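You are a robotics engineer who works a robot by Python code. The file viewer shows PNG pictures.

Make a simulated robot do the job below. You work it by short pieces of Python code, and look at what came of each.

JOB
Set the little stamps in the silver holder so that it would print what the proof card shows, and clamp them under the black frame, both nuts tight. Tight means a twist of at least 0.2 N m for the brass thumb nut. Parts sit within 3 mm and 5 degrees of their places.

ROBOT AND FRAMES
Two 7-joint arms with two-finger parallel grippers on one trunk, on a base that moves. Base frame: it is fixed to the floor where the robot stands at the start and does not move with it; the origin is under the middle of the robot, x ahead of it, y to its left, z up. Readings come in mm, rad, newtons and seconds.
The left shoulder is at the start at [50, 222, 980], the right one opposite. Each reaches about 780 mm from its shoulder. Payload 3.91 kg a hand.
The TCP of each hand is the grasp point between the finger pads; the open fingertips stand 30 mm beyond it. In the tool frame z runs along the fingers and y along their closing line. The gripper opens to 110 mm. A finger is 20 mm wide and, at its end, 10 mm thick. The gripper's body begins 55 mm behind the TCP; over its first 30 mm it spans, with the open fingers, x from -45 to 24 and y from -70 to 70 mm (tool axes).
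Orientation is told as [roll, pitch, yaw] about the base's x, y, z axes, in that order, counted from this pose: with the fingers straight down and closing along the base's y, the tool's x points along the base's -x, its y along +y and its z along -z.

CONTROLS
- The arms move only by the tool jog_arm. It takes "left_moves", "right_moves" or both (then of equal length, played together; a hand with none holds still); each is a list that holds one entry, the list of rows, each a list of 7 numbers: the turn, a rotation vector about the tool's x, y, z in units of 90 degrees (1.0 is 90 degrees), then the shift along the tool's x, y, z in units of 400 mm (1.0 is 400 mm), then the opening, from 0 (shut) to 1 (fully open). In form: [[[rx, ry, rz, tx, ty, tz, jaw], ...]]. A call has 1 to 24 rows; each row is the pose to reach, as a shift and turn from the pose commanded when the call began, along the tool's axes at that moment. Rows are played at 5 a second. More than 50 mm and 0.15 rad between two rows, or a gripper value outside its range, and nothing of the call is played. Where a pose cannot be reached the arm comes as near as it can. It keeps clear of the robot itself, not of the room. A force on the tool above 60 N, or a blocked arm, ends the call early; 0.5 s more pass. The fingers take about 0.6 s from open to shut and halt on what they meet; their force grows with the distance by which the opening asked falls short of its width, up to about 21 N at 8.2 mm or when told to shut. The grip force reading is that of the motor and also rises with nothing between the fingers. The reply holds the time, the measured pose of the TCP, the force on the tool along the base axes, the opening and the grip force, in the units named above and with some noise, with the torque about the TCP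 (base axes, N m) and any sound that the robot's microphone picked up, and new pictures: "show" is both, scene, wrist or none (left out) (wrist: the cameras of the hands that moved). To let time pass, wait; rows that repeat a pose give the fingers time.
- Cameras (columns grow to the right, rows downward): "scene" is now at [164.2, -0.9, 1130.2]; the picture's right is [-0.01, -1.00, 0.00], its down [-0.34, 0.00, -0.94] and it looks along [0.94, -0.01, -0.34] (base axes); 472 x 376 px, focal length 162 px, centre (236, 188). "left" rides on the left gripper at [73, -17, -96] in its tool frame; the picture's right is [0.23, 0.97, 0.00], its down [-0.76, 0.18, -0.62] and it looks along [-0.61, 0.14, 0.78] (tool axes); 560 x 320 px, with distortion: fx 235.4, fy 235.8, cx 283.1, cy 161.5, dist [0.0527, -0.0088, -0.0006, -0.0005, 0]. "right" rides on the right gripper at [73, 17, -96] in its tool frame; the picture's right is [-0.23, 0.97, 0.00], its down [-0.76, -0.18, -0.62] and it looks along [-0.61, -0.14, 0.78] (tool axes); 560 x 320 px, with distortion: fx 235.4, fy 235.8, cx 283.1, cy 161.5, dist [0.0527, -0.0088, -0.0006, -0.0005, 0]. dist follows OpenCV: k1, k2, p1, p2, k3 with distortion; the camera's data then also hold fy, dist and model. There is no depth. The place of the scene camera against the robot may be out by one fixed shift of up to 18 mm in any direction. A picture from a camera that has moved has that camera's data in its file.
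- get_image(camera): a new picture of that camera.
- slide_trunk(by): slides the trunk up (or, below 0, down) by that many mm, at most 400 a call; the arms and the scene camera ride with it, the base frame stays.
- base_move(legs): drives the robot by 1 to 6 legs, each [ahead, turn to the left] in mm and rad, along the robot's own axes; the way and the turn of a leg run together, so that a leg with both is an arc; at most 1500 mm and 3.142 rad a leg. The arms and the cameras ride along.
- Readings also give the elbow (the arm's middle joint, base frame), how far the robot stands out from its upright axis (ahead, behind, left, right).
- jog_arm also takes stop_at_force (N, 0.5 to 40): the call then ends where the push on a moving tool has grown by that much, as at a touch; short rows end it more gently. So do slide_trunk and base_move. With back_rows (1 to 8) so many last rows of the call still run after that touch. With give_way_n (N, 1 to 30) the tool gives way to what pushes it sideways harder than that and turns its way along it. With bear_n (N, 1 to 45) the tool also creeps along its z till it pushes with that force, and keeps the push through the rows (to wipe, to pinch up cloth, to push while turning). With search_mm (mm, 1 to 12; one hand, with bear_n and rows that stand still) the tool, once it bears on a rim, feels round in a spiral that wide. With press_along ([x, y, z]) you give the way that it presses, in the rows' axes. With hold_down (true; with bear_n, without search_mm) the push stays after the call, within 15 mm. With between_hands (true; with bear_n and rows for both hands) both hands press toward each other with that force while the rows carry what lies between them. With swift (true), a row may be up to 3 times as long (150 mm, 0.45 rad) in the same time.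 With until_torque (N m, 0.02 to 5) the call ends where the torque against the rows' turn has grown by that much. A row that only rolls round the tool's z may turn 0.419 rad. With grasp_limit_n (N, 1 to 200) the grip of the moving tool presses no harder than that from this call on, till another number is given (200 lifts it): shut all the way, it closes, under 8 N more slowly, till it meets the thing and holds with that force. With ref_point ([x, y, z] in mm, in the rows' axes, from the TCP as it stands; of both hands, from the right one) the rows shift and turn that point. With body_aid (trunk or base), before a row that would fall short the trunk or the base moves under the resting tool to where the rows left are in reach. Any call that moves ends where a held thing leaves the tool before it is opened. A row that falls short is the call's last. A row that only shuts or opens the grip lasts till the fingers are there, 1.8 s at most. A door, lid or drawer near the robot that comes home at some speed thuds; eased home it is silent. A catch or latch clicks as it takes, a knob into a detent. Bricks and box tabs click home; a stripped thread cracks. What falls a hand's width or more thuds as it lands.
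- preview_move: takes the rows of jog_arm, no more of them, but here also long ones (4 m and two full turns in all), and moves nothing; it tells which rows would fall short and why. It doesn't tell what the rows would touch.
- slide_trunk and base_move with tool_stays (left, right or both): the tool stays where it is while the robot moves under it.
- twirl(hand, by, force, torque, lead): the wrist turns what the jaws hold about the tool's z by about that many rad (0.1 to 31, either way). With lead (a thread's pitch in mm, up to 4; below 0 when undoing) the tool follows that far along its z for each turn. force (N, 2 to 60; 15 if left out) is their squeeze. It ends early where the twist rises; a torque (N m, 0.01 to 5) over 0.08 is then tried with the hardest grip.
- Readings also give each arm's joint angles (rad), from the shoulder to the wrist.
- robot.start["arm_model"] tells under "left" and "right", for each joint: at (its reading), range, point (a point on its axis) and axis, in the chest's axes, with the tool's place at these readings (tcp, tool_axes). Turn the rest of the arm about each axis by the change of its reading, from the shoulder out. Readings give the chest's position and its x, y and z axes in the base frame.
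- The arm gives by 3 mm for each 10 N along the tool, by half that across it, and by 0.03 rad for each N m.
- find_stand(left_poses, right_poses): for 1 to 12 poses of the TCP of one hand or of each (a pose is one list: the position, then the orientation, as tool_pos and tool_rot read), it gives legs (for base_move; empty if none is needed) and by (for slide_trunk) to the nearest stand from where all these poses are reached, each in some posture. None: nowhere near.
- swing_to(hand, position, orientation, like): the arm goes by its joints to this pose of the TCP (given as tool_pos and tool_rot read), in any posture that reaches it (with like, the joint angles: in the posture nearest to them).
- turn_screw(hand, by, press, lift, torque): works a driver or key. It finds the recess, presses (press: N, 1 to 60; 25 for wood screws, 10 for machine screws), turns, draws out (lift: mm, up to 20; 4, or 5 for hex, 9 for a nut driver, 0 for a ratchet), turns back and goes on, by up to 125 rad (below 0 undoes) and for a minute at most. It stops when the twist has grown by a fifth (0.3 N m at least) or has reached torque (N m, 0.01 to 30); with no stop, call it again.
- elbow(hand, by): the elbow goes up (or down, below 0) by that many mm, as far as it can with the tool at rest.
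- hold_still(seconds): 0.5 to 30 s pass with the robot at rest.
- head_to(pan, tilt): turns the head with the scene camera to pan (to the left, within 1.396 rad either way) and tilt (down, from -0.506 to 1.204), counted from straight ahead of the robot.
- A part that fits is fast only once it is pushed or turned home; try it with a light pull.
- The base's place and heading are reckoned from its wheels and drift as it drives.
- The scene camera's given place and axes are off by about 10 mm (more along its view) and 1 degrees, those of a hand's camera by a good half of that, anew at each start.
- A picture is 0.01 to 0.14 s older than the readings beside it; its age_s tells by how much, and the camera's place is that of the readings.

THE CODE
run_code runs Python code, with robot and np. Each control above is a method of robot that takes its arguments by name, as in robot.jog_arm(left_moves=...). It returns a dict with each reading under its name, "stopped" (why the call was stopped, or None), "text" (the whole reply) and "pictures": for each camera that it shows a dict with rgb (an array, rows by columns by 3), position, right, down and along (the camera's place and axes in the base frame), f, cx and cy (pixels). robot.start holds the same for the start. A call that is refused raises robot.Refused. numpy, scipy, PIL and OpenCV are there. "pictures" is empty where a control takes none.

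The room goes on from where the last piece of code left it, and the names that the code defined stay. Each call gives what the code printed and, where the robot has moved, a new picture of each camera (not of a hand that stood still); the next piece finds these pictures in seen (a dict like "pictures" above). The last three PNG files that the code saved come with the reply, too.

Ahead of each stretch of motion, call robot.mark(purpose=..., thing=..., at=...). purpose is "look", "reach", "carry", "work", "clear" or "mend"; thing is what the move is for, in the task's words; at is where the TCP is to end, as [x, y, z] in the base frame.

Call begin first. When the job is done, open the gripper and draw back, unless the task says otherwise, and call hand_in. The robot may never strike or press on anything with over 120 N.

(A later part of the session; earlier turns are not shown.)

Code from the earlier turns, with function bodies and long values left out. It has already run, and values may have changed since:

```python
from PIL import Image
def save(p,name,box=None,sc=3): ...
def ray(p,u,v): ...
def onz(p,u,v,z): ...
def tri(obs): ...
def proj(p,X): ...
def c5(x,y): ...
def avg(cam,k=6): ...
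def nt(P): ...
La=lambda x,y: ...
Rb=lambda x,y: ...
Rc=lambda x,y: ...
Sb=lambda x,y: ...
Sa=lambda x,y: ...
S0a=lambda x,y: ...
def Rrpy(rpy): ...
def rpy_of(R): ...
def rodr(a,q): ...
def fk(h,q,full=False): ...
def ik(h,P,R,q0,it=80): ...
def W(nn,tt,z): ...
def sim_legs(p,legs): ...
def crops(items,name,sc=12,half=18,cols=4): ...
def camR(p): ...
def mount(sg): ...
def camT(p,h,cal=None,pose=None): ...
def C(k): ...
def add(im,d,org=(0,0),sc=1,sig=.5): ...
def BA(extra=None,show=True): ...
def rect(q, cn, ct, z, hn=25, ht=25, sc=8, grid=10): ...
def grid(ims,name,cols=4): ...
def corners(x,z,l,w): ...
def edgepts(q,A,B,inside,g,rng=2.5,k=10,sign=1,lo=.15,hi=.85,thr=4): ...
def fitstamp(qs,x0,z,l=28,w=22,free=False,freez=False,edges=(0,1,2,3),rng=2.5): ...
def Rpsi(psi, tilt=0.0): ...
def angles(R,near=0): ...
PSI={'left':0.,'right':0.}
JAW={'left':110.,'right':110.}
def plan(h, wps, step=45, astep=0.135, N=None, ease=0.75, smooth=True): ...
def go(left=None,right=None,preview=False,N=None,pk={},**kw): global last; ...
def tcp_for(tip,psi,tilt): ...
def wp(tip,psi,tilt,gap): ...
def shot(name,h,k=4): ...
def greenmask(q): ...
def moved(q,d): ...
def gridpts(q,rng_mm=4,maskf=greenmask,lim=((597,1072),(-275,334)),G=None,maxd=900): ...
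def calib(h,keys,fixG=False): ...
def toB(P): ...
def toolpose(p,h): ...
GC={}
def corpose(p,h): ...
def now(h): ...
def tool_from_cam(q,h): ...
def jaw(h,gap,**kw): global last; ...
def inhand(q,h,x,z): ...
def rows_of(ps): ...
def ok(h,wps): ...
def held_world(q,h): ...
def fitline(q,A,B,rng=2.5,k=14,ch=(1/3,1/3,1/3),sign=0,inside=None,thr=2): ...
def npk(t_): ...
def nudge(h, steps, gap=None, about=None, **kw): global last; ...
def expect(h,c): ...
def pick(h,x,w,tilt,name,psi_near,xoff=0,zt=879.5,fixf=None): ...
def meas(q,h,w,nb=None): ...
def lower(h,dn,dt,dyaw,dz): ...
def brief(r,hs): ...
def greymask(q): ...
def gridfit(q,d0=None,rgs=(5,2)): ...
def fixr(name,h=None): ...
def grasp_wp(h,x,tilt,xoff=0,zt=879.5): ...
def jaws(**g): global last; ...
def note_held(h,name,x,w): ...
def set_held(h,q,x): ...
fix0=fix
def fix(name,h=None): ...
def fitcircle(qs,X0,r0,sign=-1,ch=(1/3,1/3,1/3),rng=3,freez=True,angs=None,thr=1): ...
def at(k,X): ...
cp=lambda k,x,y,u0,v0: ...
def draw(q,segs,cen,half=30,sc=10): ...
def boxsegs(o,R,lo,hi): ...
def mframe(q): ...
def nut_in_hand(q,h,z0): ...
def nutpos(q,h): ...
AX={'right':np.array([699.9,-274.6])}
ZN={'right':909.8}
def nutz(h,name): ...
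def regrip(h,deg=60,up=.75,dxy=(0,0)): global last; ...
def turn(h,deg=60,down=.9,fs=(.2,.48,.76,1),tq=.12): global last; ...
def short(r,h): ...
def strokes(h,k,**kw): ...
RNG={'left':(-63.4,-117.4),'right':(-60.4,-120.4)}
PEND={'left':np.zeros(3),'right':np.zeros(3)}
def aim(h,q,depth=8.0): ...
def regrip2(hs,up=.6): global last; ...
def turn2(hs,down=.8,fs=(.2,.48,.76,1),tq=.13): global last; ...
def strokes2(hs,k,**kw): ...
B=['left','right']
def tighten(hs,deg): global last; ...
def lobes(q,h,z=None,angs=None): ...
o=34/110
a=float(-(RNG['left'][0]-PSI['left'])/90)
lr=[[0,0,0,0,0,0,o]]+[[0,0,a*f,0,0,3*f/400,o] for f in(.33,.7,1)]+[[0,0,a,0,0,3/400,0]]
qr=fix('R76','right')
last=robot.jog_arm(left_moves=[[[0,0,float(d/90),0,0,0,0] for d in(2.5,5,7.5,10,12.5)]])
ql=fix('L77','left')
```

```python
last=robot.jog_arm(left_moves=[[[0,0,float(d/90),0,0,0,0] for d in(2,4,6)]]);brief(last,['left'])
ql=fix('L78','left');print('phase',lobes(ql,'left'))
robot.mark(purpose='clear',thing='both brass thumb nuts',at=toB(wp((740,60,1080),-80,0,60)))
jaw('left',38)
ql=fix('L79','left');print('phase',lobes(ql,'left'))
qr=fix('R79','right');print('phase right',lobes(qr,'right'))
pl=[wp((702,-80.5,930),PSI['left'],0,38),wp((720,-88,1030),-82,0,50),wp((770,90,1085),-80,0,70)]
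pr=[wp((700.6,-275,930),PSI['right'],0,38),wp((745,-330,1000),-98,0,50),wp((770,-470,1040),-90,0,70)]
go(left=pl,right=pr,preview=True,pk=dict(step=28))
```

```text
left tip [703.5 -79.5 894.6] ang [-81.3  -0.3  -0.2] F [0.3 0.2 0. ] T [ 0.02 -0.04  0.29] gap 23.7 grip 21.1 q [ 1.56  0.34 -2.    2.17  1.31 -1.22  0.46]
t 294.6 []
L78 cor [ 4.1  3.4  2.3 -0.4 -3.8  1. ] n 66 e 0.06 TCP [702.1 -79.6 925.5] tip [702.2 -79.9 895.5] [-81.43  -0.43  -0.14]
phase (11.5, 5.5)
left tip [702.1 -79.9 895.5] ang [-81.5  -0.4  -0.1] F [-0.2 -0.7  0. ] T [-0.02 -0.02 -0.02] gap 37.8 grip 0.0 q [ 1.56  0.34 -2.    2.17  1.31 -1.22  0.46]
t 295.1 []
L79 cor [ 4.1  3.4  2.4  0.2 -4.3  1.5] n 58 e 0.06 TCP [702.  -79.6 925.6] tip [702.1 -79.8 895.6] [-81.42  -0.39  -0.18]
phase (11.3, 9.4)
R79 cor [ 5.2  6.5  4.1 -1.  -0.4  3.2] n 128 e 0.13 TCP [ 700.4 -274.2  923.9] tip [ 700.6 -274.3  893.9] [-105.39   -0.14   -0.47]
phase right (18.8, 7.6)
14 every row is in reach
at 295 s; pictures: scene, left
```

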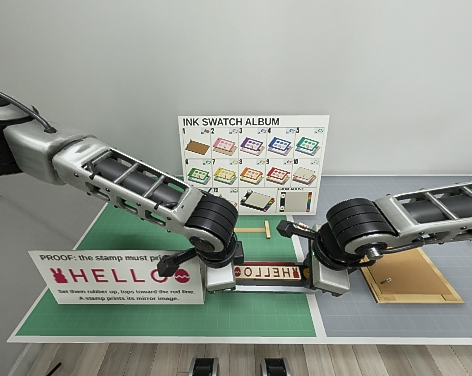

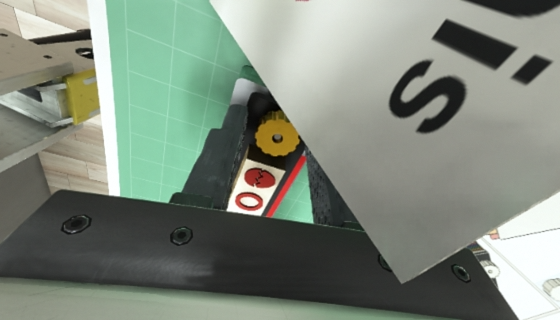

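```python
robot.mark(purpose='work',thing='right brass thumb nut',at=toB(wp((700.1,-274.4,894),-90,0,0)))
a=float((PSI['right']+95)/90)
last=robot.jog_arm(right_moves=[[[0,0,a,0,0,0,38/110],[0,0,a,0,0,0,0]]]);JAW['right']=0;brief(last,['right'])
for k,ds in(('R80',(2.5,5,7.5,10,12)),('R81',(2,4,6))):
    last=robot.jog_arm(right_moves=[[[0,0,float(d/90),0,0,0,0] for d in ds]]);brief(last,['right'])
    qr=fix(k,'right');print('phase right',lobes(qr,'right'))
    if last['right_torque'][2]>=.28: break
```

```text
right tip [ 699.7 -275.9  892.2] ang [-95.4  -0.1  -0.4] F [-1.6 -0.6 -0.2] T [ 0.02 -0.02 -0.09] gap 24.2 grip 21.0 q [ 1.45  0.85 -1.96  2.37 -1.99  1.31  0.11]
t 295.8 []
right tip [ 700.4 -275.2  894.9] ang [-106.8   -0.    -0.1] F [-1.1  0.3  0.3] T [-0.02 -0.05  0.13] gap 24.2 grip 21.5 q [ 1.43  0.86 -1.93  2.37 -1.98  1.32  0.3 ]
t 297.7 []
R80 cor [ 4.5  7.   2.7  0.5 -0.3  3.6] n 122 e 0.1 TCP [ 699.6 -274.7  923.5] tip [ 699.7 -274.7  893.5] [-106.79    0.07   -0.07]
phase right (18.8, 5.7)
right tip [ 698.9 -274.2  892.6] ang [-112.7    0.2    0.2] F [-1.8  0.4 -1.1] T [0.05 0.03 0.15] gap 24.5 grip 20.8 q [ 1.41  0.87 -1.92  2.37 -1.98  1.33  0.39]
t 298.6 []
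R81 cor [ 5.2  6.2  3.8 -1.9  1.   3.1] n 113 e 0.12 TCP [ 699.6 -275.1  923.8] tip [ 699.5 -275.1  893.8] [-112.72    0.02    0.2 ]
phase right (18.5, 6.2)
at 299 s; pictures: scene, right
```

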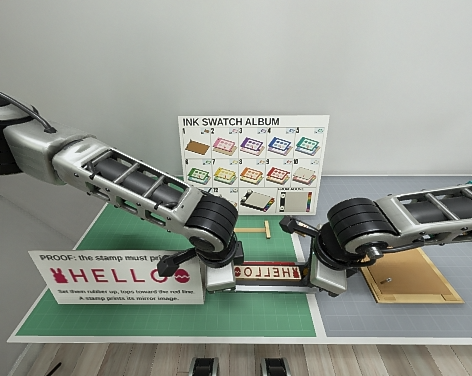

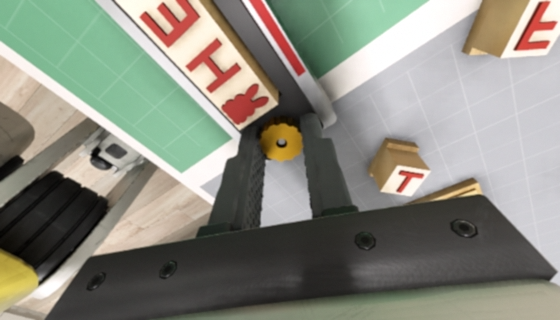

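```python
a=float((PSI['right']+101.0)/90);o=34/110;v=[float(x) for x in Rpsi(PSI['right']).T@[.5,.5,0]/400]
last=robot.jog_arm(right_moves=[[[0,0,0,0,0,0,o],[0,0,a,*v,o]]])
jaw('right',0)
qr=fix('R82','right');print('phase right',lobes(qr,'right'))
for i in range(5):
    last=robot.jog_arm(right_moves=[[[0,0,float(1.0/90),0,0,0,0]]]);print(short(last,'right'))
    qr=fix('R83_%d'%i,'right');print('   phase right',lobes(qr,'right'))
    if last['right_torque'][2]>=.29: break
```

```text
right tip [ 700.2 -275.2  893.5] ang [-101.5    0.2   -0. ] F [-1.   1.6 -0.4] T [ 0.01  0.04 -0.01] gap 23.9 grip 21.3 q [ 1.43  0.86 -1.93  2.37 -1.98  1.32  0.2 ]
t 300.7 []
R82 cor [ 5.5  7.3  4.1 -2.6 -2.7  2.5] n 109 e 0.12 TCP [ 700.5 -274.1  923.7] tip [ 700.7 -274.1  893.7] [-101.49    0.19   -0.25]
phase right (19.8, 4.3)
F[-0.7 -0.4 -0.2] Tz 0.21 gap 23.9 yaw -101.7 t 301.1  
R83_0 cor [ 5.4  7.3  4.  -2.4 -3.2  2.7] n 108 e 0.11 TCP [ 700.5 -274.1  923.7] tip [ 700.6 -274.1  893.7] [-101.61    0.21   -0.26]
   phase right (19.7, 4.4)
F[ 0.  -0.3 -0.4] Tz 0.23 gap 23.9 yaw -102.8 t 301.5  
R83_1 cor [ 5.1  7.3  3.9 -0.7 -0.3  3.5] n 112 e 0.12 TCP [ 700.5 -274.   923.7] tip [ 700.6 -274.   893.7] [-102.7     0.21   -0.24]
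   phase right (19.8, 5.0)
F[-2.5  0.4  0.2] Tz 0.27 gap 24.2 yaw -103.9 t 301.9  
R83_2 cor [ 6.4  6.6  3.4  0.4 -1.3  4.6] n 117 e 0.11 TCP [ 700.5 -274.2  923.7] tip [ 700.6 -274.1  893.7] [-103.73    0.18   -0.15]
   phase right (19.4, 5.0)
F[-2.8  0.3  0.2] Tz 0.29 gap 24.2 yaw -104.8 t 302.3  
R83_3 cor [ 5.5  6.4  4.2 -0.3 -3.3  3.1] n 118 e 0.1 TCP [ 700.5 -274.2  923.7] tip [ 700.5 -274.2  893.7] [-104.76    0.13   -0.06]
   phase right (19.5, 5.3)
at 302 s; pictures: scene, right
```

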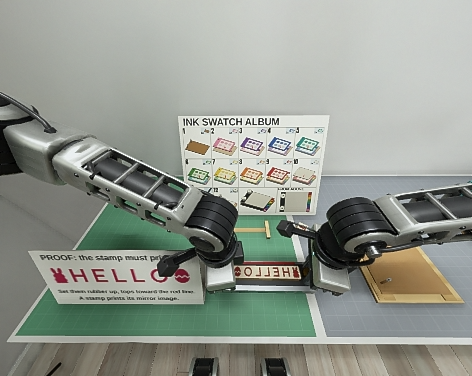

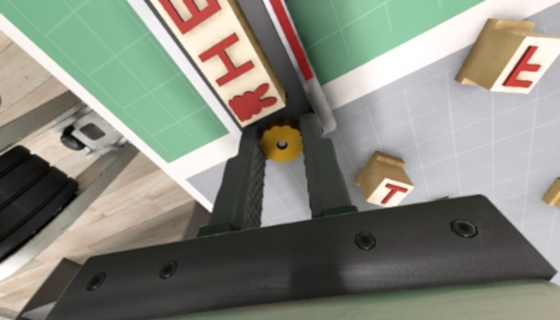

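```python
robot.mark(purpose='clear',thing='both brass thumb nuts',at=toB(wp((770,-470,1040),-90,0,70)))
jaw('right',38)
qr=fix('R84','right');print(lobes(qr,'right'));ql=fix('L84','left');print(lobes(ql,'left'))
pl=[wp((702,-81,930),PSI['left'],0,38),wp((720,-88,1035),-82,0,50),wp((770,90,1090),-80,0,80)]
pr=[wp((700.6,-275,930),PSI['right'],0,38),wp((745,-330,1000),-98,0,50),wp((770,-470,1040),-90,0,80)]
go(left=pl,right=pr,pk=dict(step=28))
shot('S85','scene',8);q=fix0('S85',d0=(6,3,-2,0,0,0))
Image.fromarray(rect(q,701,-177,906,45,130,6,grid=0)).save('a.png')
grid([rect(GC['S2'],830,-170,880,260,530,1.4,grid=0),rect(q,830,-170,880,260,530,1.4,grid=0)],'b.png',1)
```

```text
right tip [ 702.  -275.5  893.1] ang [-105.3    0.1   -0.2] F [0.3 0.  0.1] T [0.02 0.02 0.  ] gap 38.0 grip 0.1 q [ 1.42  0.86 -1.92  2.36 -1.98  1.32  0.26]
t 302.8 []
R84 cor [ 5.6  7.6  4.9 -0.3 -0.5  2.9] n 128 e 0.13 TCP [ 702.  -274.3  923.7] tip [ 702.1 -274.2  893.7] [-105.32    0.06   -0.05]
(18.8, 7.5)
L84 cor [ 4.1  3.4  2.5  0.5 -4.2  1.3] n 58 e 0.06 TCP [702.1 -79.6 925.7] tip [702.2 -79.8 895.7] [-81.44  -0.37  -0.17]
(11.7, 9.4)
left tip [ 771.1   88.1 1090.6] ang [-80.3   0.1  -0.1] F [-0.3 -0.8  0.7] T [-0.   -0.02  0.01] gap 79.9 grip 0.0 q [ 1.92  1.01 -1.66  2.19  1.84 -1.64 -0.23]
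right tip [ 767.  -469.2 1041.9] ang [-90.    0.2  -0.2] F [ 0.1 -0.  -0.3] T [-0.01  0.01 -0.03] gap 81.0 grip 0.1 q [ 1.76  1.46 -1.66  2.13 -1.5   1.64 -0.91]
t 306.5 []
S85 cor [ 4.9  4.1 -1.9 -1.4  0.5  3.6] n 546 e 0.18 TCP [ 571.4 -117.9 1320.4] tip [ 592.3 -117.9 1298.9] [90.17  0.11 44.11]
at 307 s; pictures: scene, right, left, a.png, b.png
```

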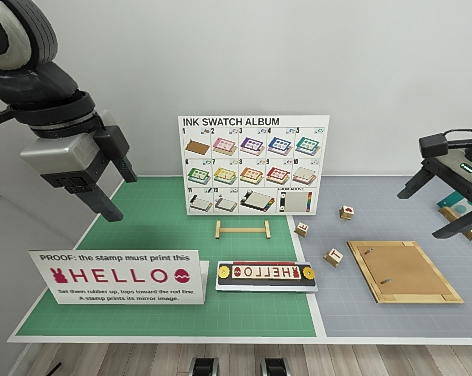

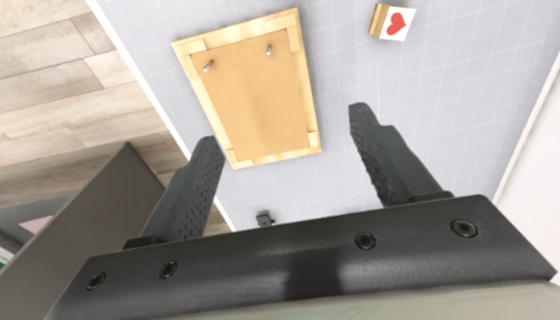

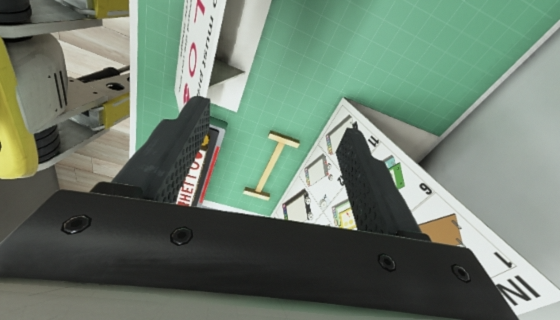

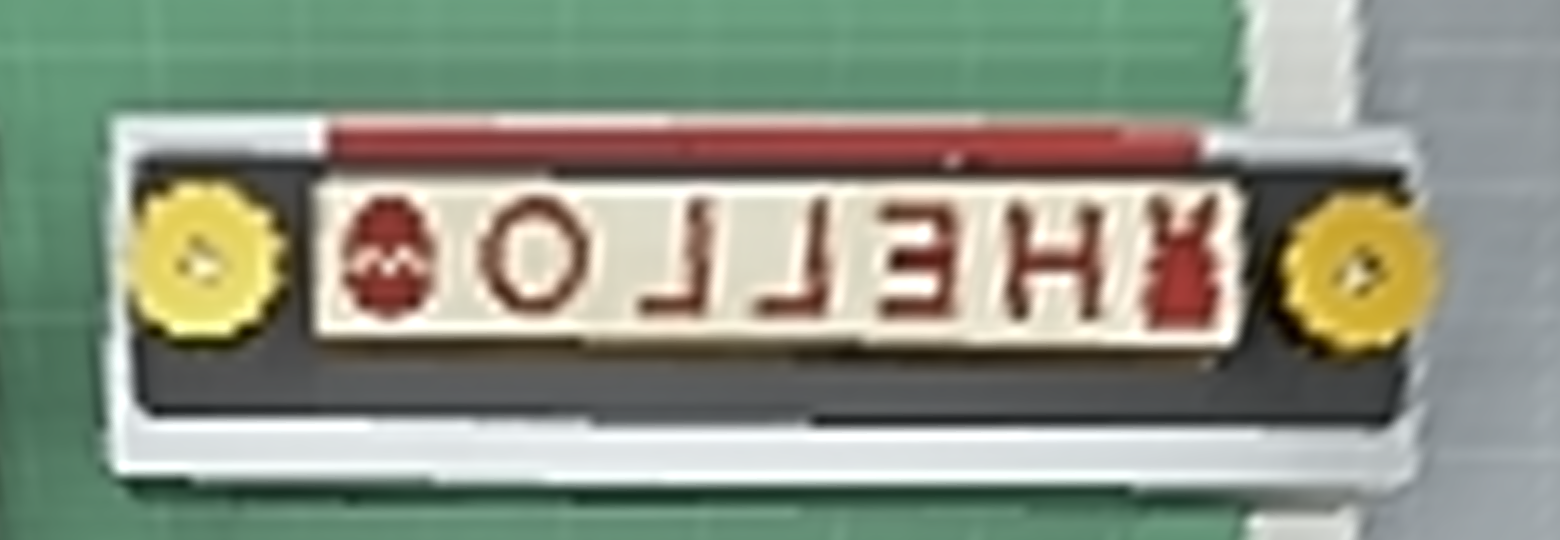

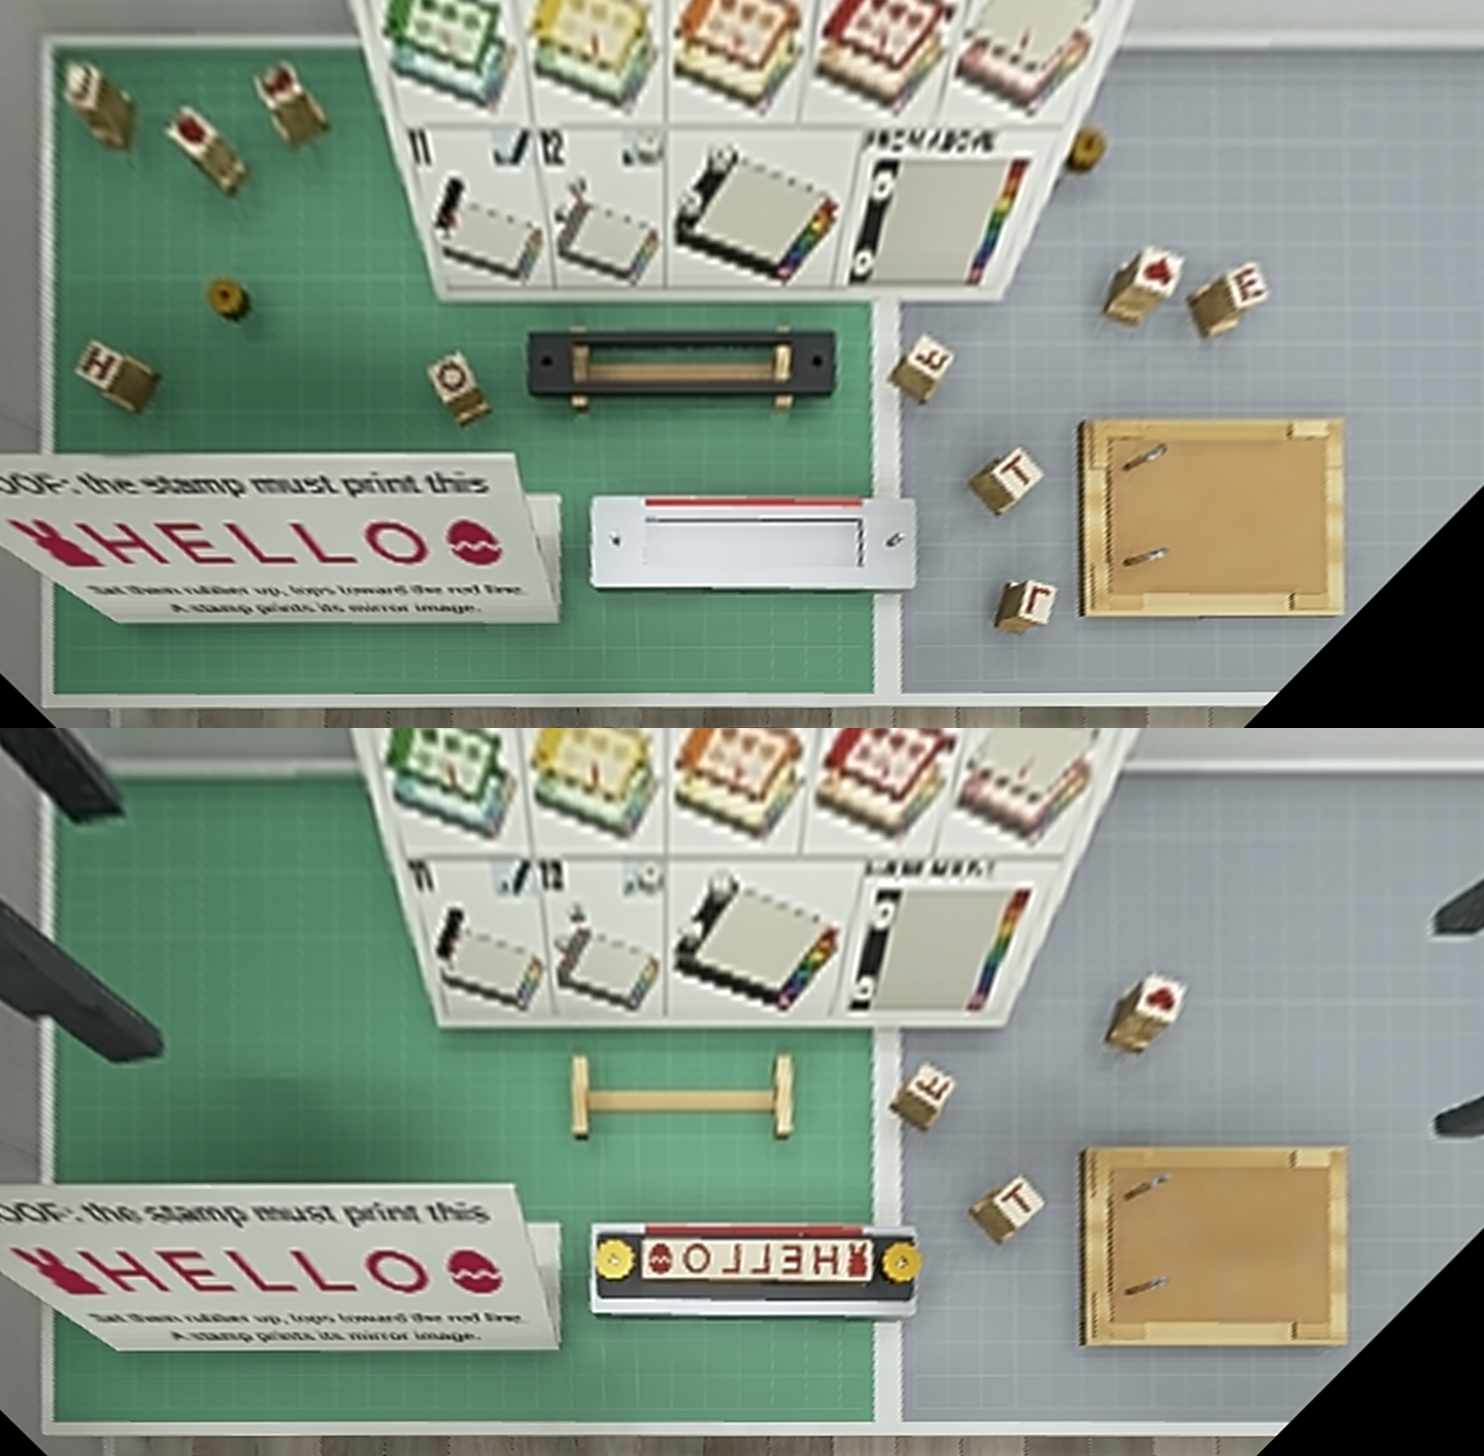

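Request:
hand_in()

```text
Handed in.
```

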